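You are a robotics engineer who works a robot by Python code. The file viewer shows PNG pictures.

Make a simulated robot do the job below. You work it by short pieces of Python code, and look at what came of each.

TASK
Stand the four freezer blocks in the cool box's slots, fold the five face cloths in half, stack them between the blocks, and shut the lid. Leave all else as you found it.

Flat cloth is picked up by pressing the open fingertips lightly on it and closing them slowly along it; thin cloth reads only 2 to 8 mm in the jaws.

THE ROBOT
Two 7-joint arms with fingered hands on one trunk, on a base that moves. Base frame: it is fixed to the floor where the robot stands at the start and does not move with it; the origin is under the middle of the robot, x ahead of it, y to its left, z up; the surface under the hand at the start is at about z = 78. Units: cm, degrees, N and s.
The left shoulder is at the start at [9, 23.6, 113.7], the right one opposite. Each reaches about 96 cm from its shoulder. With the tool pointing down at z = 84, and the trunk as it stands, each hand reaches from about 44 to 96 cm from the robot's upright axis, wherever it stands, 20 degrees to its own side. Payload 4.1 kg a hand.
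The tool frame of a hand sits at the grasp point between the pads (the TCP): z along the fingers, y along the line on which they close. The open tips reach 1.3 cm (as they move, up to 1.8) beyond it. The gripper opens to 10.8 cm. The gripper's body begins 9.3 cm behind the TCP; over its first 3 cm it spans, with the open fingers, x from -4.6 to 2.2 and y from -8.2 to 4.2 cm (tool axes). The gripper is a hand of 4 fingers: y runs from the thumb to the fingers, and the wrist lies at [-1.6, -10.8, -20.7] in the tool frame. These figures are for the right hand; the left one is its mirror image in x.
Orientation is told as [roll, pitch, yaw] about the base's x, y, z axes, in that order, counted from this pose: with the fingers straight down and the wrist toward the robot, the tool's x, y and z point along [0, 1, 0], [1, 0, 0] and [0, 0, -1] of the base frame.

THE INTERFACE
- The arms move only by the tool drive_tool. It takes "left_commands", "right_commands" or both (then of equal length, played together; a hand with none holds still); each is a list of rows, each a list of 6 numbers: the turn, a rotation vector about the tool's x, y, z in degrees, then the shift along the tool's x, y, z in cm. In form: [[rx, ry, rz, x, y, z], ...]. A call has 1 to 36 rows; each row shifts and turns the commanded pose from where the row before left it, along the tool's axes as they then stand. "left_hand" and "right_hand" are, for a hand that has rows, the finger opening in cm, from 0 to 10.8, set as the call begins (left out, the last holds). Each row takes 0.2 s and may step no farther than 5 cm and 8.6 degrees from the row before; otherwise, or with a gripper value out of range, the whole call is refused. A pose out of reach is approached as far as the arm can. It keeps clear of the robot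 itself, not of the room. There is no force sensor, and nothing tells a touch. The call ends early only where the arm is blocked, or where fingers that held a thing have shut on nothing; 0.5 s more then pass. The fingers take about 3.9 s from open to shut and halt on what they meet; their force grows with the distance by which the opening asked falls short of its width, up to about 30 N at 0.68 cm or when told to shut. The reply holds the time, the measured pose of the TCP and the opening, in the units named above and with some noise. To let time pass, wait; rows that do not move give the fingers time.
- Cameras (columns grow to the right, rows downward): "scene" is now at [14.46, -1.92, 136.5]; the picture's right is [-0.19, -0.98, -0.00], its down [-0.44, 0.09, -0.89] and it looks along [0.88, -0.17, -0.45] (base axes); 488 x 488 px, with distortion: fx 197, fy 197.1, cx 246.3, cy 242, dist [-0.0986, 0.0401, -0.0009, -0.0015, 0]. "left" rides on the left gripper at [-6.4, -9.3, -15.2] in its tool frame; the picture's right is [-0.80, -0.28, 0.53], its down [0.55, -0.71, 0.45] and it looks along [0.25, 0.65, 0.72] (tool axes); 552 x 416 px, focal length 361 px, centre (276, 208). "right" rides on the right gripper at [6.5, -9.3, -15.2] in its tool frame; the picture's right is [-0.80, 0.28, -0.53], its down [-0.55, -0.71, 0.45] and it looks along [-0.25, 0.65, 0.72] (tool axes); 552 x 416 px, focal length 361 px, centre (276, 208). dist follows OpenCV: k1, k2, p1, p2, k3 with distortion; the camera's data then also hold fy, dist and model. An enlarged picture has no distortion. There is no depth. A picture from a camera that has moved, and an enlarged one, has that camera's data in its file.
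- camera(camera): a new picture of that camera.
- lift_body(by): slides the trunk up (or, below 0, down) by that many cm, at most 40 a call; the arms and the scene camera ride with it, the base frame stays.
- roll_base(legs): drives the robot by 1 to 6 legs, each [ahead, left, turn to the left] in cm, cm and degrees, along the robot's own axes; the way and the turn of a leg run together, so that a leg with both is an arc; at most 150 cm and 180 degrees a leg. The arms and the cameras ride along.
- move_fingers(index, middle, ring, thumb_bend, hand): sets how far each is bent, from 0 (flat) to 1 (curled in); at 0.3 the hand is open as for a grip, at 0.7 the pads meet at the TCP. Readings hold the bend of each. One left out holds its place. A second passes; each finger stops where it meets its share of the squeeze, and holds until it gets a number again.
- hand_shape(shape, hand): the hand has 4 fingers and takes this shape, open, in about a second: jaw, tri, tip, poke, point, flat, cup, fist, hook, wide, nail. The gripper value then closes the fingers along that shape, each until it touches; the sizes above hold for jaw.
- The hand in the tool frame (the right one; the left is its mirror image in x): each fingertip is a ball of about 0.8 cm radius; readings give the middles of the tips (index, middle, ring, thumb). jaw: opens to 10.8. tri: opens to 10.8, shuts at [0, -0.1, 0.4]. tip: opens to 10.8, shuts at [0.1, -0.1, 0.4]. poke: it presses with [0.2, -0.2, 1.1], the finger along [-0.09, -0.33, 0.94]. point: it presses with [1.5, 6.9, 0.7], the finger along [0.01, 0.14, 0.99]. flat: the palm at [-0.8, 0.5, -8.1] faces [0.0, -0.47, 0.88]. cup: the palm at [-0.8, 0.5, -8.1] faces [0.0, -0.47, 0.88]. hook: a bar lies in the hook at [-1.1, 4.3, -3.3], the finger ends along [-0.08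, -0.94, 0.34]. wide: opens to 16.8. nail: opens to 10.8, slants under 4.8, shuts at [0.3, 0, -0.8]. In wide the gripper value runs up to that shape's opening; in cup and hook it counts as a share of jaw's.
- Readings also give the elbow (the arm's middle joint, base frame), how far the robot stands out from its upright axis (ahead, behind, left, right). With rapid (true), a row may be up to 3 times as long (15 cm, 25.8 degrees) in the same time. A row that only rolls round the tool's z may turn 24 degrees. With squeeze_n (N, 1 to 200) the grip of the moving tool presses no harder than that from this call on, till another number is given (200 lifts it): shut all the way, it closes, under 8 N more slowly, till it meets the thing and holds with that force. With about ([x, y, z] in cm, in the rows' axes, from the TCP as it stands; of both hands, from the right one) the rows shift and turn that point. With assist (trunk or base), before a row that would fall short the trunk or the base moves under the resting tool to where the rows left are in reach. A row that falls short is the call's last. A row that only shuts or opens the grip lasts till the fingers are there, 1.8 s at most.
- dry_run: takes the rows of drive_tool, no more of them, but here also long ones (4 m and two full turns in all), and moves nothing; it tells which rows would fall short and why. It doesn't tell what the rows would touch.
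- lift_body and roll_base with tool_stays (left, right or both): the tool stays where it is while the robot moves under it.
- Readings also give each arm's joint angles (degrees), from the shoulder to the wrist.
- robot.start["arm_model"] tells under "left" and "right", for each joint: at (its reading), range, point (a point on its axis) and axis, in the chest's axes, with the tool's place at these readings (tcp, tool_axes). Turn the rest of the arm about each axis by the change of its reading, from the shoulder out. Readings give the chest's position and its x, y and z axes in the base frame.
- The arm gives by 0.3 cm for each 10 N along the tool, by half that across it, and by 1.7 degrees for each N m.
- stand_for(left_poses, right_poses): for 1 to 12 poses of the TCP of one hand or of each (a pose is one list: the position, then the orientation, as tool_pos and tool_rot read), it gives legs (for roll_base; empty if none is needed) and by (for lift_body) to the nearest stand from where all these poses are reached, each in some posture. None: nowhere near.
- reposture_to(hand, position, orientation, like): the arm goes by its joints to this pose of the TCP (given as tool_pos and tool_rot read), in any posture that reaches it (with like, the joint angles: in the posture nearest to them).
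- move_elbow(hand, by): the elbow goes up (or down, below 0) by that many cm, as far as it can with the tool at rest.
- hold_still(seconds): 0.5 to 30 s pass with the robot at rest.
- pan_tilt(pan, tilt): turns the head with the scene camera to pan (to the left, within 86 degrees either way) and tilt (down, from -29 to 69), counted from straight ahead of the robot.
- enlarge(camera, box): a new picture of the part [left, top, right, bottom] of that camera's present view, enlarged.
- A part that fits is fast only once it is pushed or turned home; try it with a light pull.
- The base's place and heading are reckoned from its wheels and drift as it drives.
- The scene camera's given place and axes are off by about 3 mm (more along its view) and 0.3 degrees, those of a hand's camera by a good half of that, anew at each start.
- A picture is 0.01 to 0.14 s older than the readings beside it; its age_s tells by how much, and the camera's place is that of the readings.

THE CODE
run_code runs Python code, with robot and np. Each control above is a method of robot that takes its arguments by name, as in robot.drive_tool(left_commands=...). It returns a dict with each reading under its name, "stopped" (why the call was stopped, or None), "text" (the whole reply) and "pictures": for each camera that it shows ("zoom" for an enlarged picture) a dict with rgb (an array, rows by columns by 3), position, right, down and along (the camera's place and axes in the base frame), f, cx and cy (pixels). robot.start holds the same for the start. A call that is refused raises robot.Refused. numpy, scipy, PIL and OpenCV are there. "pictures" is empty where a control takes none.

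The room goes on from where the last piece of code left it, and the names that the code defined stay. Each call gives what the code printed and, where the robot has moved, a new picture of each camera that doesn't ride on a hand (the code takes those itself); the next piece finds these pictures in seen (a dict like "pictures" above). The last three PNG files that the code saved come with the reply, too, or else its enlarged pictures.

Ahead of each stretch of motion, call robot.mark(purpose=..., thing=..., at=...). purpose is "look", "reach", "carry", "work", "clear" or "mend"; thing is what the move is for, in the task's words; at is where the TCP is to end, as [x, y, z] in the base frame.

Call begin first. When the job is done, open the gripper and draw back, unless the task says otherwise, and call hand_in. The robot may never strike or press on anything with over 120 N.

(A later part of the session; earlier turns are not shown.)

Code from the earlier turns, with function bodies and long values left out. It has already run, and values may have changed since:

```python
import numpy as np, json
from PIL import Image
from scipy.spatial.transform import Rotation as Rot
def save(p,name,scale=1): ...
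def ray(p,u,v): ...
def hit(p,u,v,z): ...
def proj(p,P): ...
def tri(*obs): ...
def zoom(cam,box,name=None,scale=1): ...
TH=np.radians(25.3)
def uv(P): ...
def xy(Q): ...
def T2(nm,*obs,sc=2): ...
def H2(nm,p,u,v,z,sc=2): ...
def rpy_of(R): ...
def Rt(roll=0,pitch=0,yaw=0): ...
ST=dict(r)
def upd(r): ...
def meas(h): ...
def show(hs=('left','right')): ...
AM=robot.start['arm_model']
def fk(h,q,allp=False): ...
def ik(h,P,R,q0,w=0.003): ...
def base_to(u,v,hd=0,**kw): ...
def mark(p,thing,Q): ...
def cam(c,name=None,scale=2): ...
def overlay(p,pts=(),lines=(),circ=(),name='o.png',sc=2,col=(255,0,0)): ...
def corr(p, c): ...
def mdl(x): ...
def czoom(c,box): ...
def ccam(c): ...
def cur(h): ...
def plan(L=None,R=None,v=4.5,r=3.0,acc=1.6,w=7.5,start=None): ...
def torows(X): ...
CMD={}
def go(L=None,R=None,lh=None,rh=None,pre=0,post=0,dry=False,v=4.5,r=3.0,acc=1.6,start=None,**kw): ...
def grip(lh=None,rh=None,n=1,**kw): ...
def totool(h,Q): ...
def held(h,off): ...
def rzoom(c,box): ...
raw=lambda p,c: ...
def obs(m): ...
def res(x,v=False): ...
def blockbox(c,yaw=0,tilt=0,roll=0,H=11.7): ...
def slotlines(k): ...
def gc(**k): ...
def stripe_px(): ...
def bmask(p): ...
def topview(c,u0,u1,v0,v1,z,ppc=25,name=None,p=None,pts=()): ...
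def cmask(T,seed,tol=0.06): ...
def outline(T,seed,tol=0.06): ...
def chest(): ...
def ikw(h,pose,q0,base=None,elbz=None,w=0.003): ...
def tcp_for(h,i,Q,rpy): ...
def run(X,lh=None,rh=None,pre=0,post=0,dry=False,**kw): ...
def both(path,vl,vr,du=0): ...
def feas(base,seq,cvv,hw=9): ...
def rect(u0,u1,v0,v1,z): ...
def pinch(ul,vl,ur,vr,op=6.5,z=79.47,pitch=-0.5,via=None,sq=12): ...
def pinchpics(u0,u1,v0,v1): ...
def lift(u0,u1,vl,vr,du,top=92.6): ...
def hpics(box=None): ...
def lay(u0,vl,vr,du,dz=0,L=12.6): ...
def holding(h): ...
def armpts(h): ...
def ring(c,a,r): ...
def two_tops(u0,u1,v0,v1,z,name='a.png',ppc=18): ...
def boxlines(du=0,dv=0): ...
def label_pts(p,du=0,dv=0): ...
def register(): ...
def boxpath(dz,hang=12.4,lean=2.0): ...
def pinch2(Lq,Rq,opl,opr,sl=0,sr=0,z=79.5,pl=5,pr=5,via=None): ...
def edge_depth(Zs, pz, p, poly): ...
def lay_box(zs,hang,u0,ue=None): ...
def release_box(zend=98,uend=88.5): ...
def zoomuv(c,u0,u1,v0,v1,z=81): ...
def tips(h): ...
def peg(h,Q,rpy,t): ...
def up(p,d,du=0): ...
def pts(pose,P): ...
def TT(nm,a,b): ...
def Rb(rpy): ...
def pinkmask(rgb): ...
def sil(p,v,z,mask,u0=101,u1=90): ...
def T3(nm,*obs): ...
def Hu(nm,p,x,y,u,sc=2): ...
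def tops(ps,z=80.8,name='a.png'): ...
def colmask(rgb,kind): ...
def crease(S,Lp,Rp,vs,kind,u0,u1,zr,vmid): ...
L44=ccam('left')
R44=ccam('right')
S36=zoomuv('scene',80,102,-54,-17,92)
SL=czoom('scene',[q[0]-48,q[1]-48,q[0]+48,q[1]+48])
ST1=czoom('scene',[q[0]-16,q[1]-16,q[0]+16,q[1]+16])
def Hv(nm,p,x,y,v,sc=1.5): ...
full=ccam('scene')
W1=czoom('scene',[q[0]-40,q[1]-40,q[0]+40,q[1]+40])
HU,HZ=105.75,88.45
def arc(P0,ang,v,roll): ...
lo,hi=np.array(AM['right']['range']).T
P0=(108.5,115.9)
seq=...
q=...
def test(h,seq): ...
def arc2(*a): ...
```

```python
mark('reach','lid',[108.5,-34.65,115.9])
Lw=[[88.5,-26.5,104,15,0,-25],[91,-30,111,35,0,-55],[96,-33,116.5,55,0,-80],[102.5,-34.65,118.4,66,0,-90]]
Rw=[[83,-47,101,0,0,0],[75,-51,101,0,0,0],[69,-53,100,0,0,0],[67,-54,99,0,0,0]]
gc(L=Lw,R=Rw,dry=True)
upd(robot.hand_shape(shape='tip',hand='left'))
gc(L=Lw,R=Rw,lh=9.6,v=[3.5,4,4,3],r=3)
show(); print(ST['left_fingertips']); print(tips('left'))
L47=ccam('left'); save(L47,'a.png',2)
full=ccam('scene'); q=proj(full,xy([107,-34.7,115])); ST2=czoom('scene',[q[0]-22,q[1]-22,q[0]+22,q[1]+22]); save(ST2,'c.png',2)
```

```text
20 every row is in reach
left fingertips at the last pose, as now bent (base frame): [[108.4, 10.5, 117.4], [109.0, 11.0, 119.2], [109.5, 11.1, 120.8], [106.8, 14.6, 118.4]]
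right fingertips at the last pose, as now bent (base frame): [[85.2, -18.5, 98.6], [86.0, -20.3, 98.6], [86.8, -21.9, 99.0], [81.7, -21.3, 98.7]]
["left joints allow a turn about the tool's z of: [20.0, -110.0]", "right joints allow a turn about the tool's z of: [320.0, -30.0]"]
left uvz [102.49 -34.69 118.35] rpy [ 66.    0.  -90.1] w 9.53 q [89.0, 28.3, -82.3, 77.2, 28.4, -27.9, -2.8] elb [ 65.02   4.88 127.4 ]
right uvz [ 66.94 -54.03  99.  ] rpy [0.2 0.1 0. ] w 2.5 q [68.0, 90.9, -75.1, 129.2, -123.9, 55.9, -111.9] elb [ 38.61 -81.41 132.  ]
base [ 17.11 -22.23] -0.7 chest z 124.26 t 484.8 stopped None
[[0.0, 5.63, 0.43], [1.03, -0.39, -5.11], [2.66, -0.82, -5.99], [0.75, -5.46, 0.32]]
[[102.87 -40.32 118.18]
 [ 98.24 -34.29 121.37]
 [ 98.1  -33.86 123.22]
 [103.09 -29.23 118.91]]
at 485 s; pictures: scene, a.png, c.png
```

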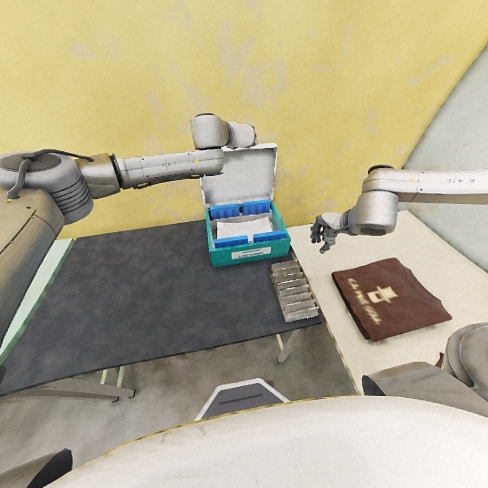

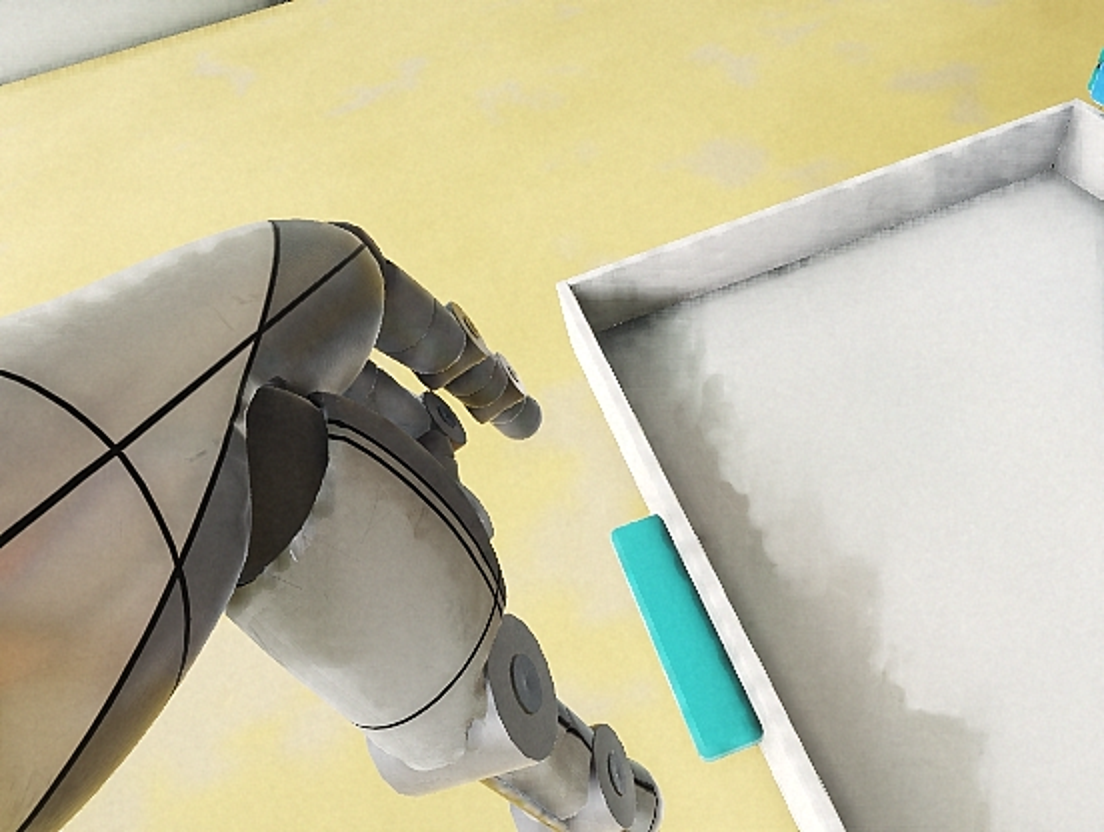

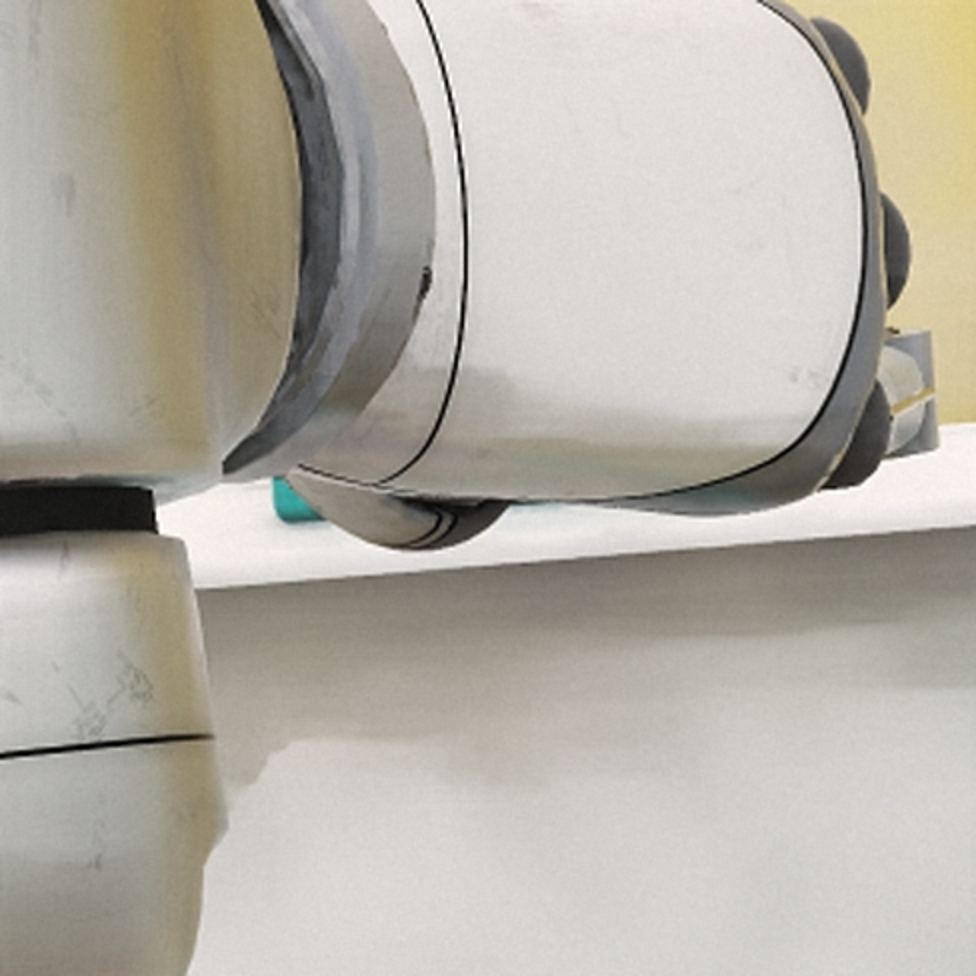

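```python
ZT=czoom('left',[270,245,455,385]); save(ZT,'a.png',2); print(uv(ZT['position']))
```

```text
[ 85.92 -25.32 118.46]
at 485 s; pictures: a.png
```

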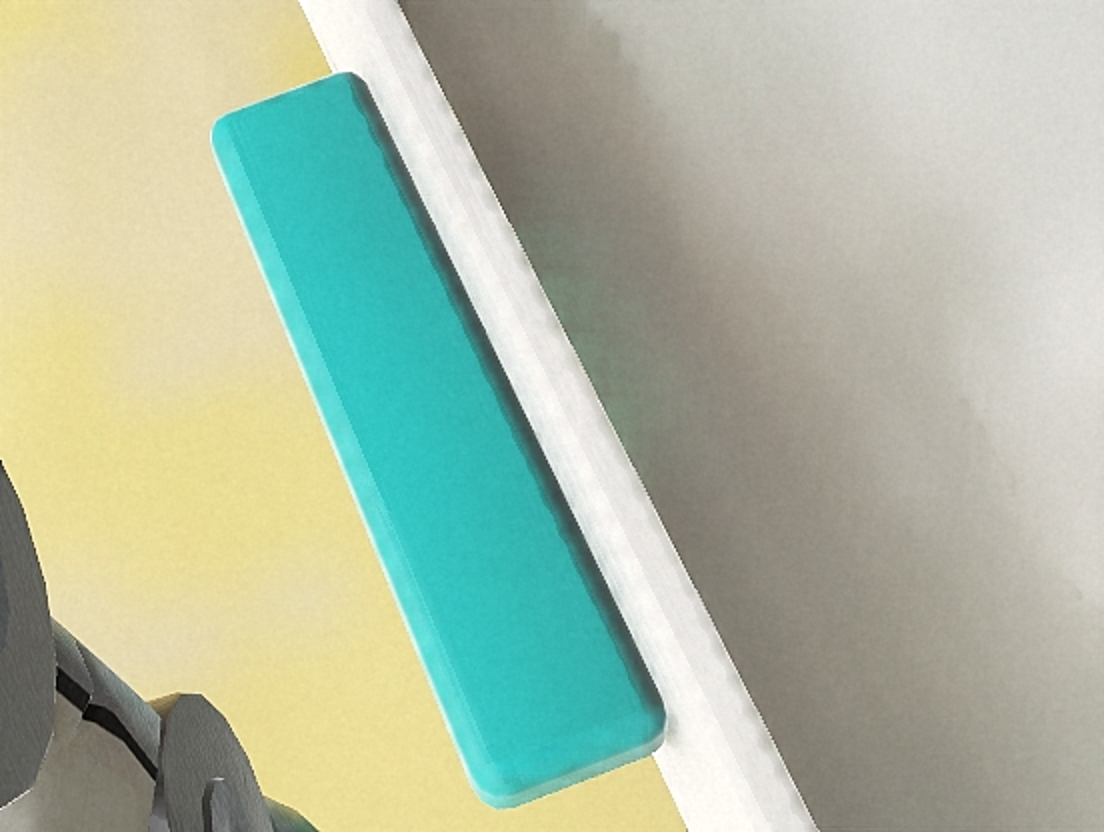

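```python
T3('base L',(ZT,672,728,2),(ST1,208,551,2)); T3('top L',(ZT,494,797,2),(ST1,200,408,2))
T3('base R',(ZT,358,66,2),(ST1,787,505,2)); T3('top R',(ZT,222,117,2),(ST1,787,367,2))
Hv('back edge L',ZT,580,782,-30.7,sc=2); Hv('front edge L',ZT,577,766,-30.7,sc=2)
for z in (116.3,116.5): H2('top back',ST1,500,361,z)
T3('rim R',(L47,557,285,2),(SL,879,212,2))
Hv('lid low R rim corner',L47,1077,99,-50.85,sc=2)
```

```text
base L [108.76 -30.71 114.21] [0.04, 0.04]
top L [108.74 -30.71 116.08] [0.01, 0.01]
base R [108.4  -38.67 114.32] [0.1, 0.1]
top R [108.52 -38.69 116.06] [0.1, 0.1]
back edge L [109.31 -30.7  115.16]
front edge L [108.69 -30.7  115.21]
top back [109.04 -34.8  116.3 ]
top back [108.49 -34.72 116.5 ]
rim R [106.95 -50.78 114.33] [0.08, 0.08]
lid low R rim corner [105.99 -50.85  88.37]
at 485 s; pictures: none, as the robot has not moved
```

```python
HU,HZ=105.85,88.4
def lidpose(ang,roll,P0=(109.1,115.55),v=-34.7,t=(0.28,0,0.38)):
    a=arc(P0,ang,v,roll); Rm=Rt(roll,0,-90)@Rot.from_euler('z',-3.3,degrees=True).as_matrix()
    e=rpy_of(Rm); e[2]-=np.degrees(TH); return list(uv(xy(a[:3])-Rm@np.array(t)))+list(e)
G=lidpose(0,66); print(np.round(G,2))
G1=list(G); G1[0]-=2.2; G1[2]+=1.0
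gc(L=[G1,G],v=[1.5,0.7],r=1,acc=0.5)
print(tips('left'))
save(czoom('left',[200,150,420,416]),'b.png',2)
grip(lh=6.5,n=1,squeeze_n=18)
print(ST['left_width'],tips('left'))
L48=ccam('left'); save(L48,'a.png',2)
```

```text
[108.64 -34.72 115.45  65.96  -3.01 -88.66]
["left joints allow a turn about the tool's z of: [10.0, -40.0]"]
[[109.19 -40.32 115.66]
 [104.39 -34.27 118.54]
 [104.24 -33.74 120.36]
 [109.11 -29.21 115.81]]
7.29 [[109.08 -38.92 115.61]
 [103.32 -34.45 118.94]
 [103.25 -34.04 120.78]
 [109.02 -30.16 115.66]]
at 489 s; pictures: scene, b.png, a.png
```

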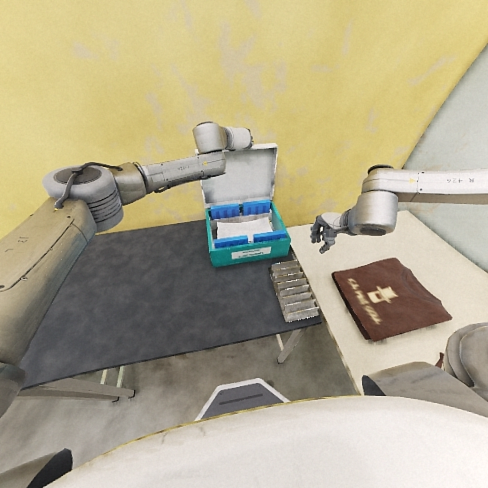

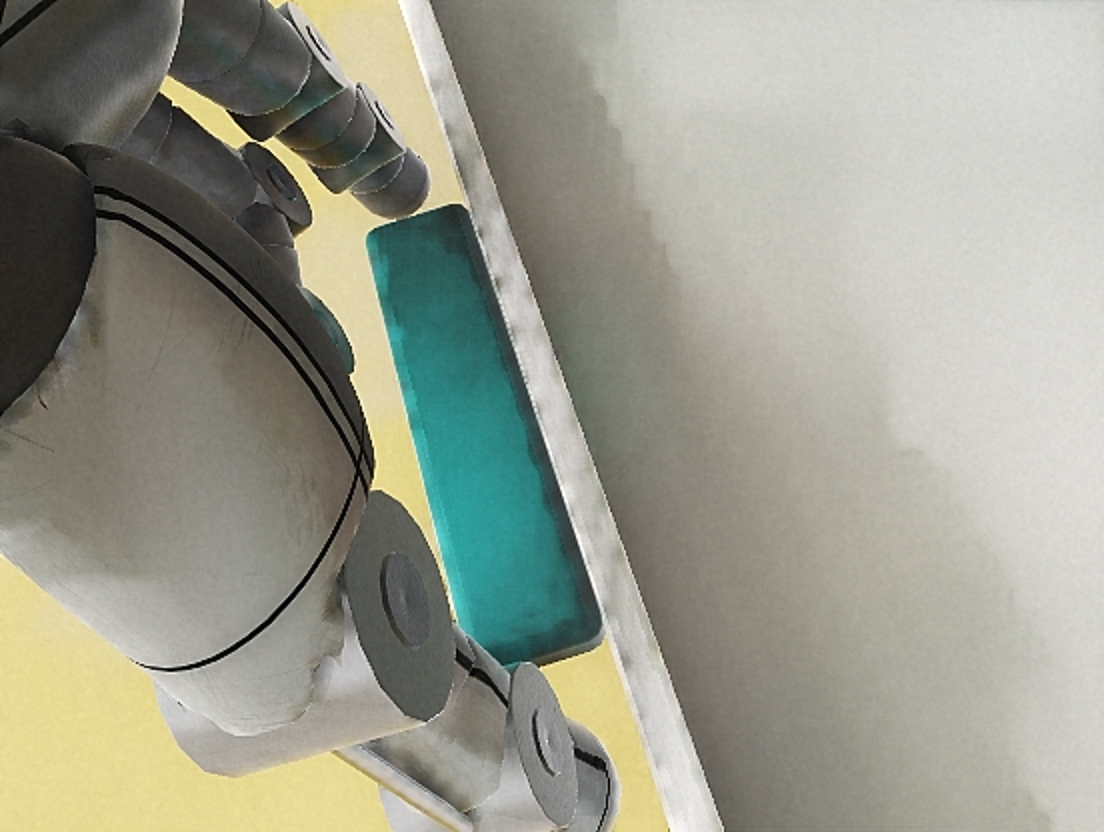

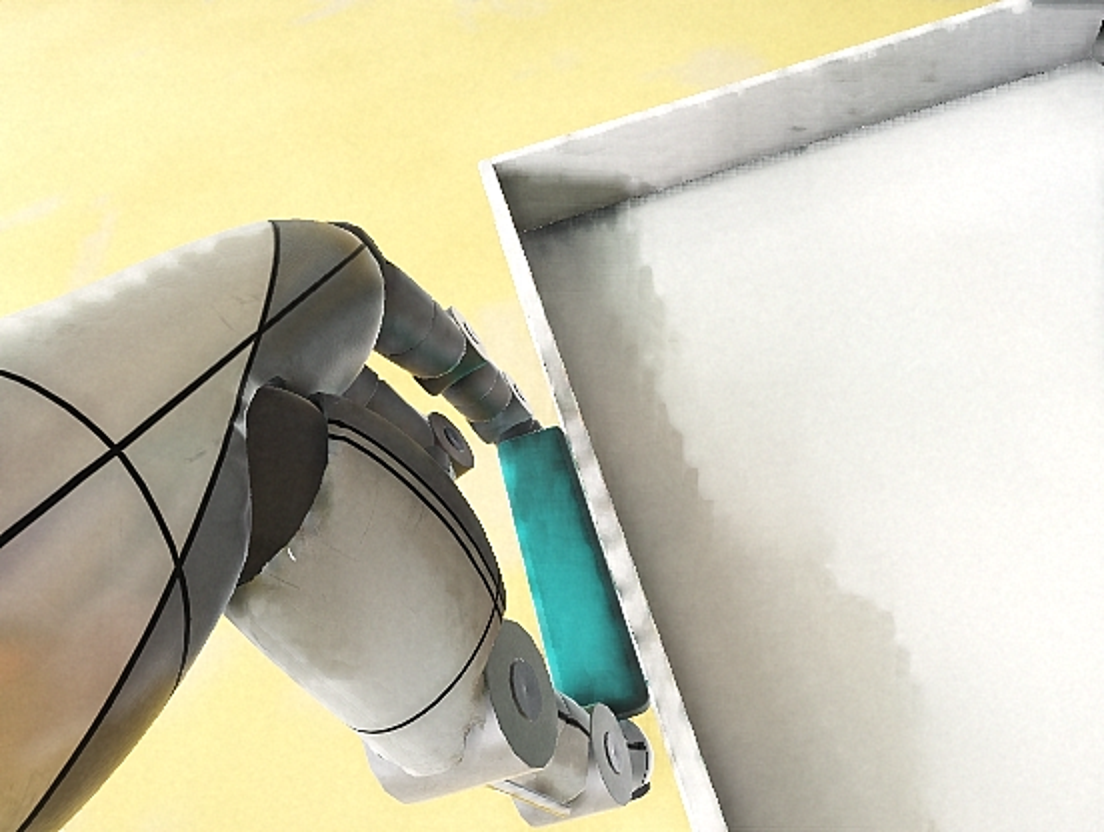

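```python
mark('work','lid',[78.6,-34.7,90.7])
angs=np.linspace(0,84,15)[1:]
gc(L=[lidpose(a,66-a*0.05) for a in angs],v=[1.2]+[2.0]*11+[1.5,1.0],r=1.5,acc=0.4)
print(ST['left_width'],tips('left'),ST['stopped'])
L49=ccam('left'); save(L49,'a.png',2)
S39=zoomuv('scene',76,106,-54,-16,88); save(S39,'c.png',2)
R49=ccam('right'); save(R49,'b.png',2)
```

```text
STOPPED stopped in row 14 (left hand): the held thing left the tool; the commanded pose is now the measured one
6.07 [[ 90.55 -38.58 111.05]
 [ 85.6  -34.25 114.21]
 [ 85.59 -33.87 116.09]
 [ 90.4  -30.7  111.02]] stopped in row 14 (left hand): the held thing left the tool; the commanded pose is now the measured one
at 492 s; pictures: scene, a.png, c.png, b.png
```

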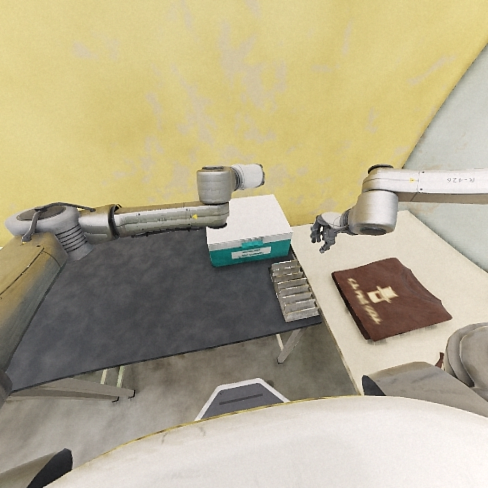

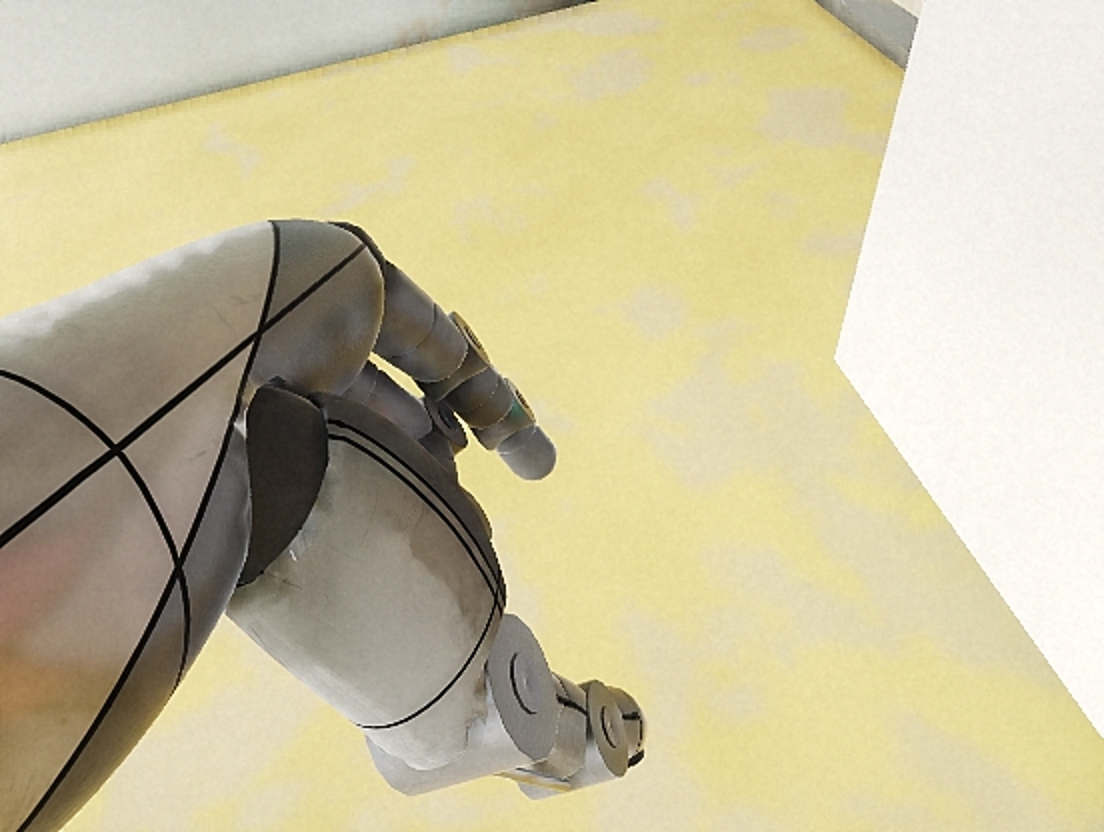

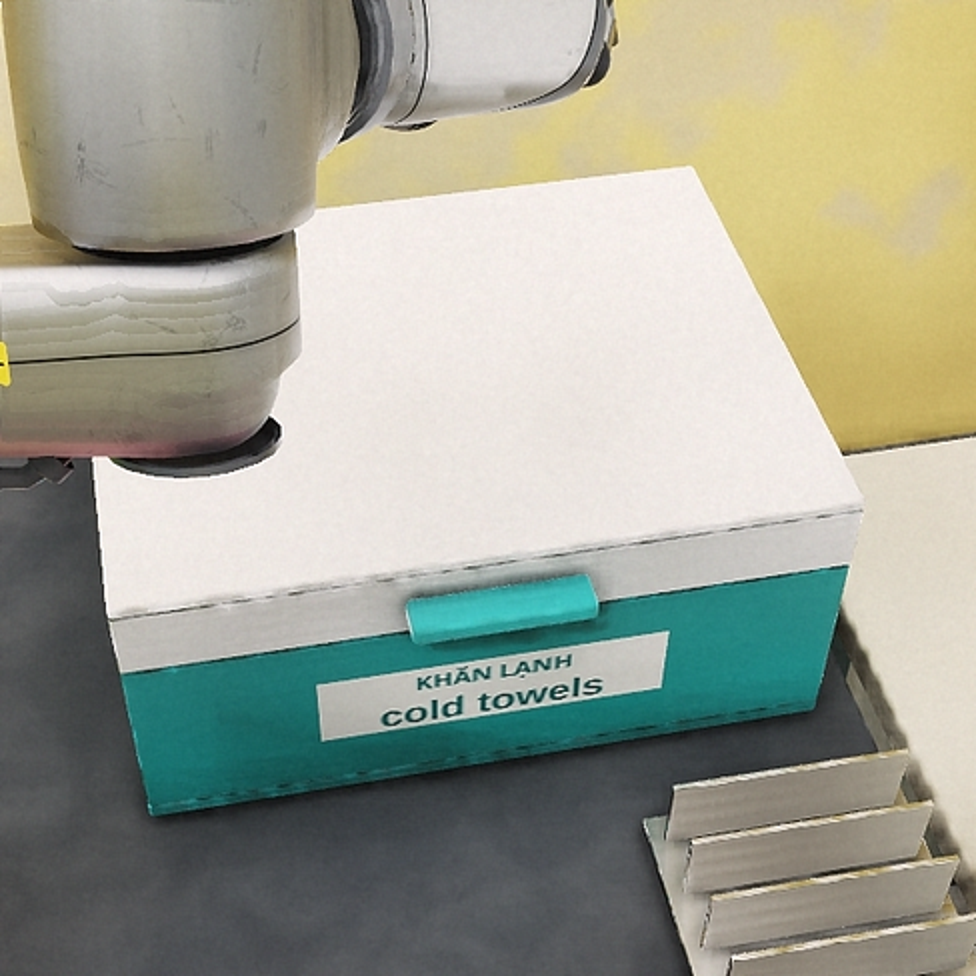

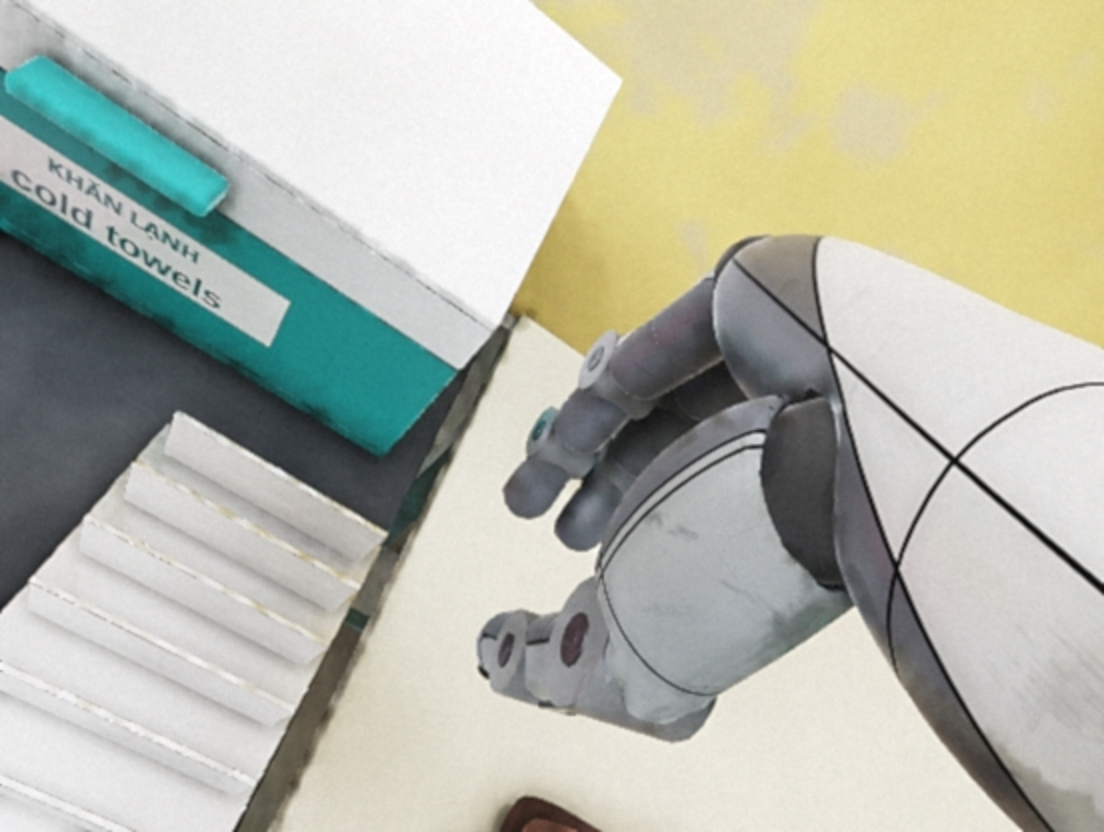

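```python
for h in ('left','right'): CMD[h]=cur(h)
print(register())
full=ccam('scene')
q=proj(full,xy([79.85,-21,88.5])); Za=czoom('scene',[q[0]-13,q[1]-13,q[0]+13,q[1]+13])
q=proj(full,xy([79.85,-48.5,88.5])); Zb=czoom('scene',[q[0]-13,q[1]-13,q[0]+13,q[1]+13])
Image.fromarray(np.hstack([Za['rgb'],Zb['rgb']])).resize((1464,732),Image.LANCZOS).save('a.png')
Zc=czoom('right',[170,120,290,240]); save(Zc,'b.png',2)
T3('lid top front R',(R49,492,331,2),(S39,861,508,2)); T3('lid top back R',(R49,622,79,2),(S39,692,167,2)); T3('seam R',(R49,457,370,2),(S39,849,565,2))
```

```text
box du,dv 1.86 1.45 label w 16.02 vs 16.01 h 3.9 3.96
(np.float64(1.8606280429661552), np.float64(1.452006638564896))
lid top front R [ 80.3  -51.15  91.74] [0.06, 0.06]
lid top back R [105.29 -50.64  92.74] [0.0, 0.0]
seam R [ 79.96 -51.05  88.55] [0.03, 0.03]
at 492 s; pictures: a.png, b.png
```

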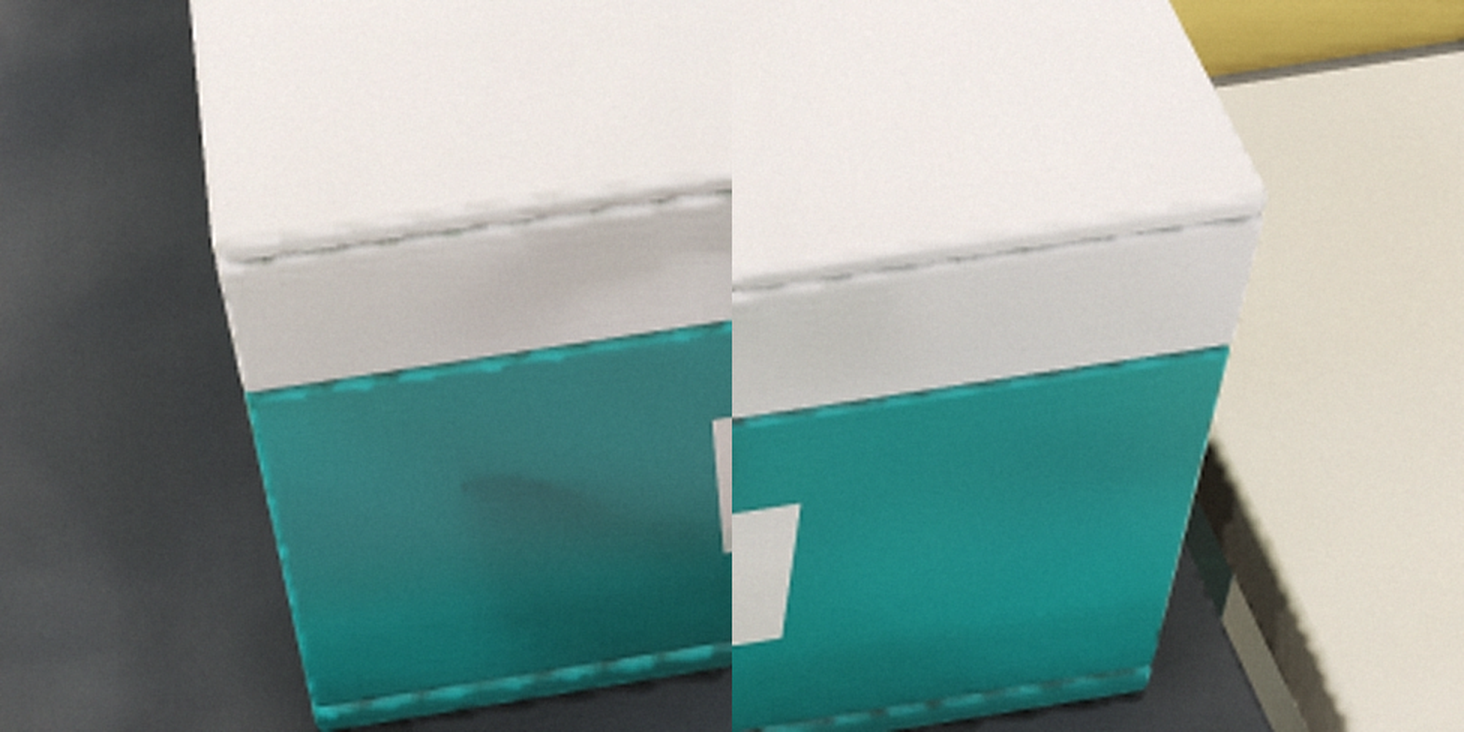

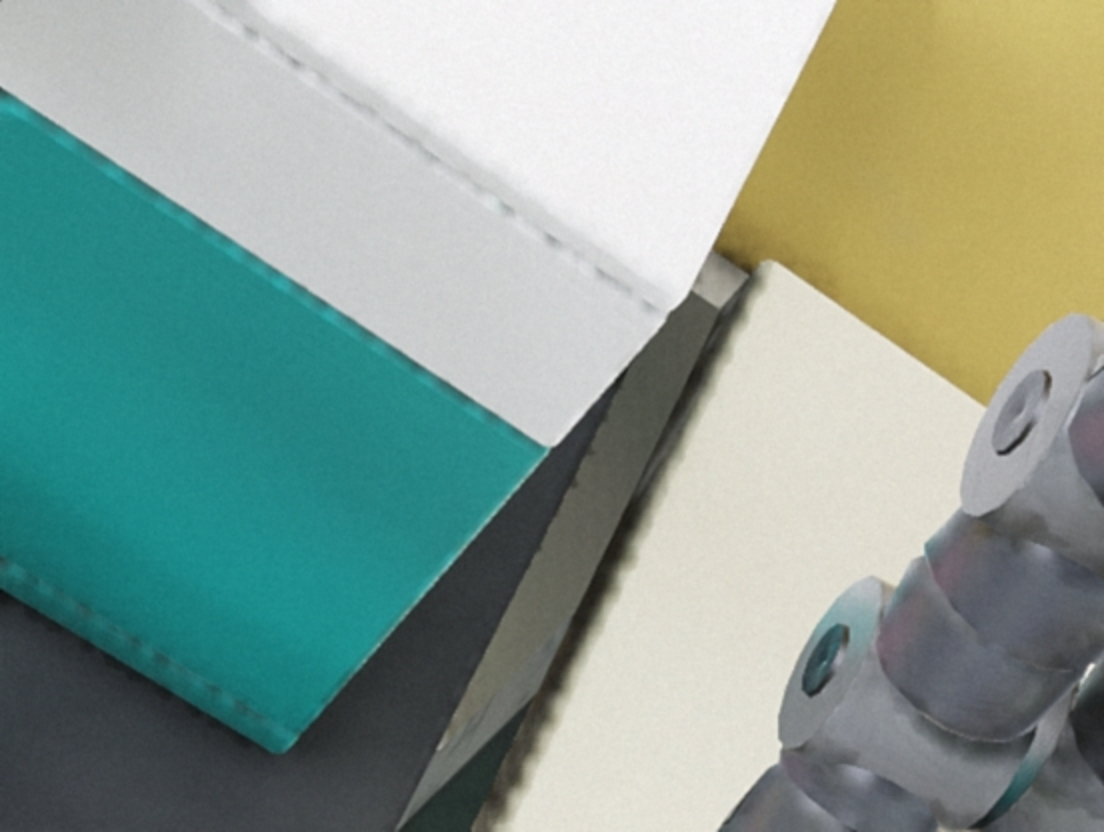

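```python
mark('clear','lid',[70,-14,108])
gc(L=[[70,-14,108,45,0,-55]],R=[[65,-54,101,0,0,0]],lh=10.8,rh=10.8,v=2.6,acc=0.8,post=3)
show()
SF=ccam('scene'); save(SF,'a.png',2)
save(zoomuv('scene',48,110,-75,-10,84),'b.png',2)
Image.fromarray(robot.start['pictures']['scene']['rgb']).resize((976,976),Image.LANCZOS).save('c.png')
```

```text
["left joints allow a turn about the tool's z of: [260.0, -110.0]", "right joints allow a turn about the tool's z of: [320.0, -30.0]"]
left uvz [ 70.15 -14.   108.04] rpy [ 44.9   0.  -55. ] w 10.16 q [45.3, 27.3, -51.8, 144.0, 7.5, -112.8, 5.2] elb [ 54.74  12.84 101.8 ]
right uvz [ 65.04 -53.97 100.95] rpy [0.2 0.1 0. ] w 10.58 q [69.2, 94.0, -73.9, 132.5, -121.2, 56.9, -112.3] elb [ 36.88 -81.81 133.2 ]
base [ 17.11 -22.23] -0.7 chest z 124.22 t 496.6 stopped None
at 499 s; pictures: scene, a.png, b.png, c.png
```

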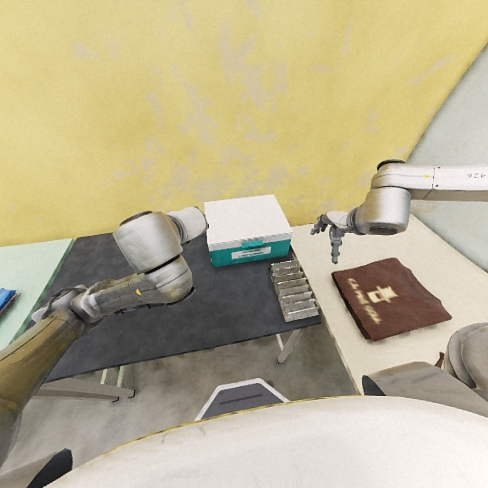

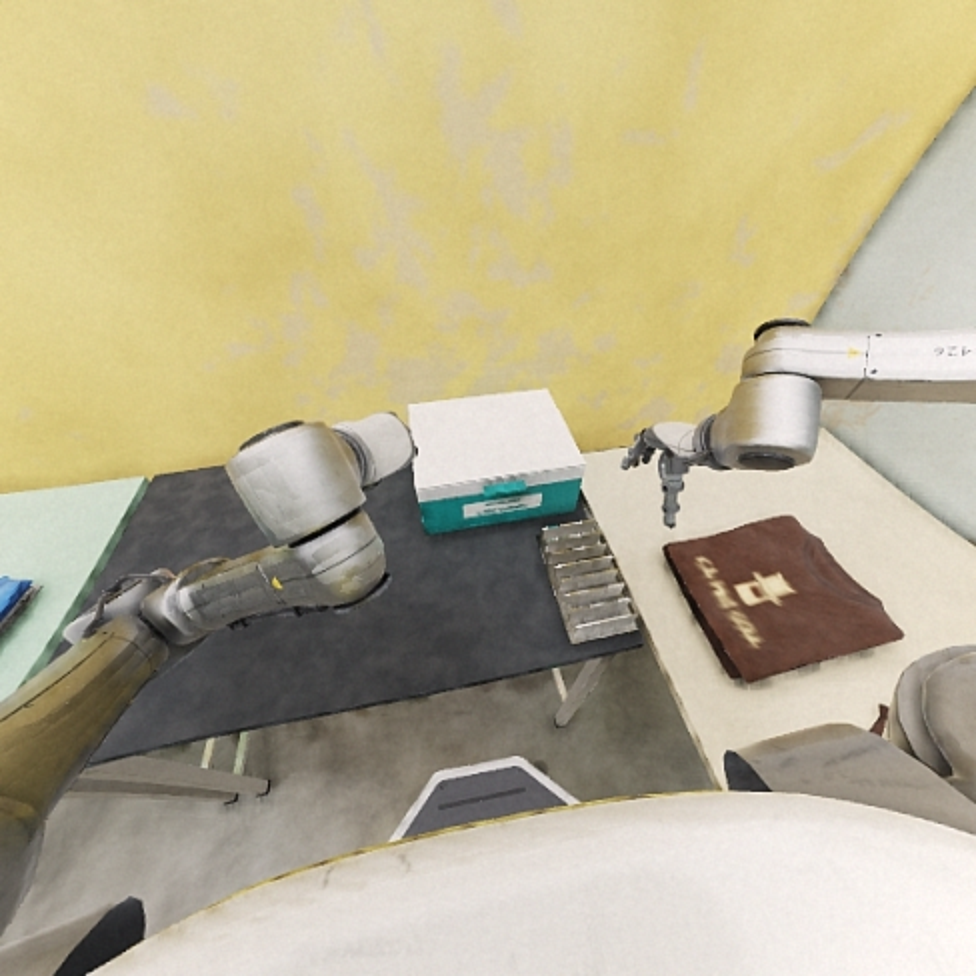

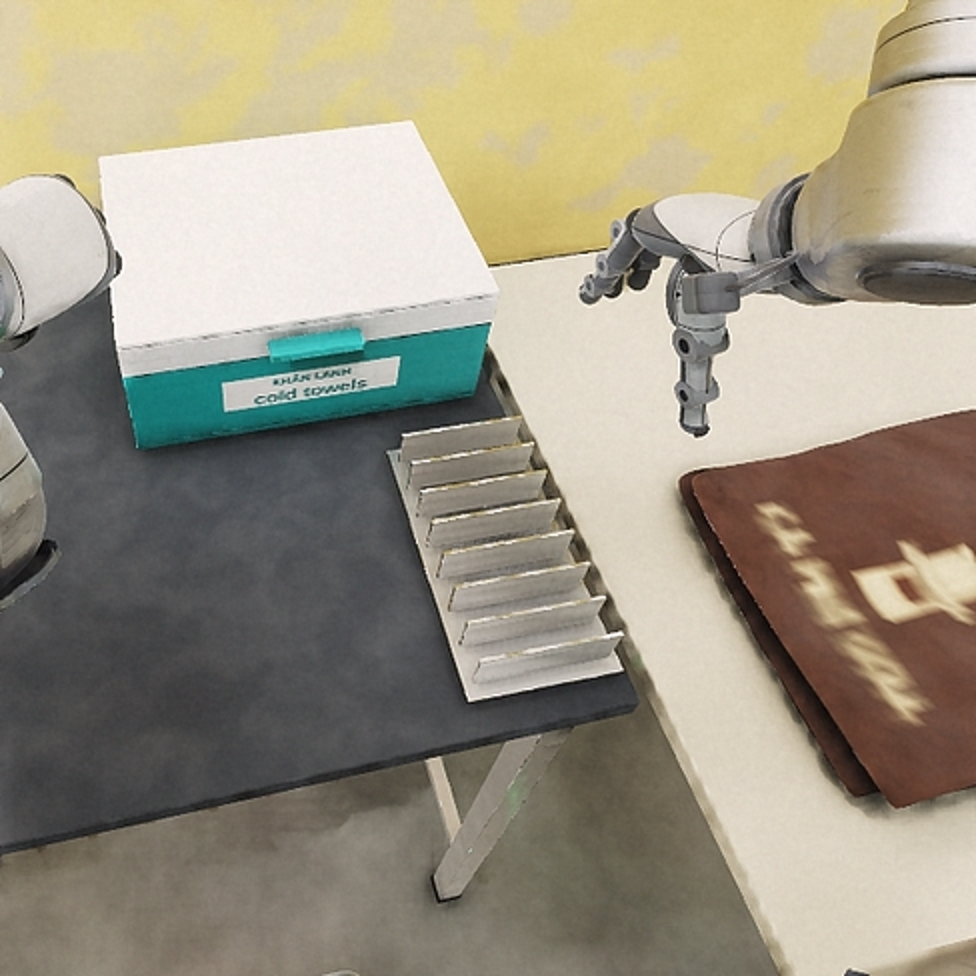

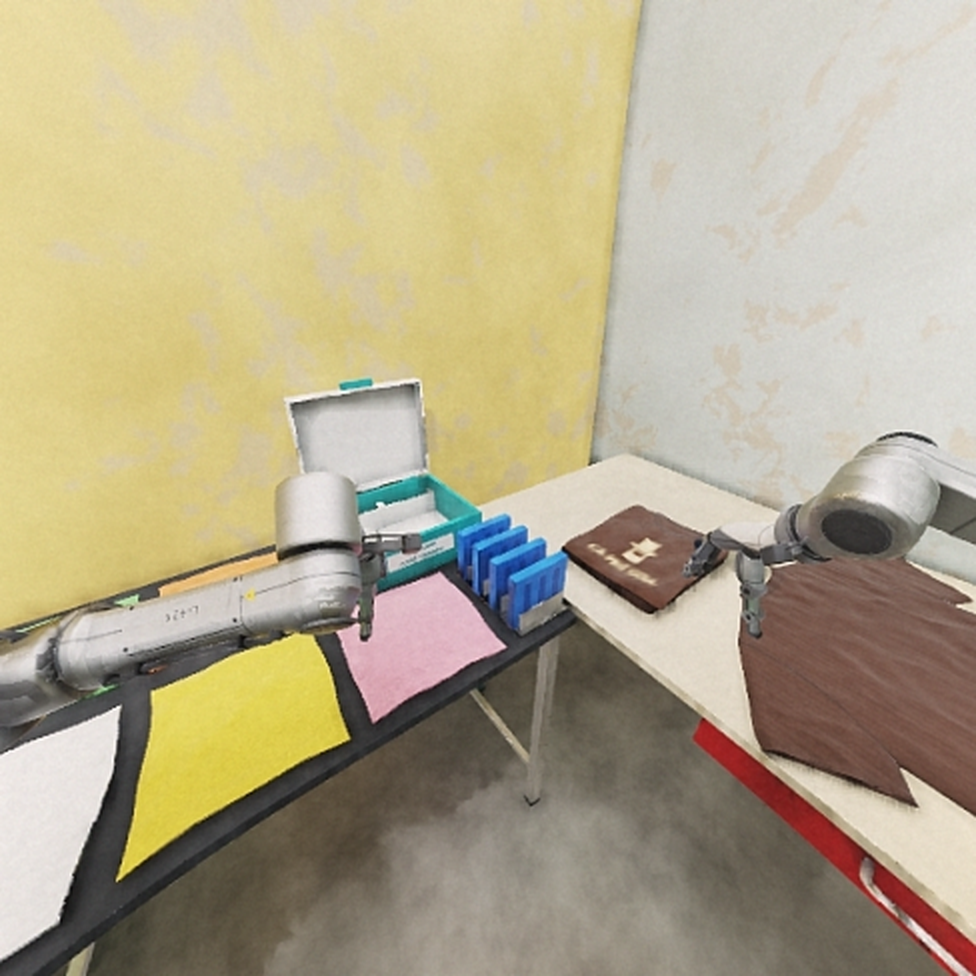

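Request:
hand_in()

```text
Handed in.
```

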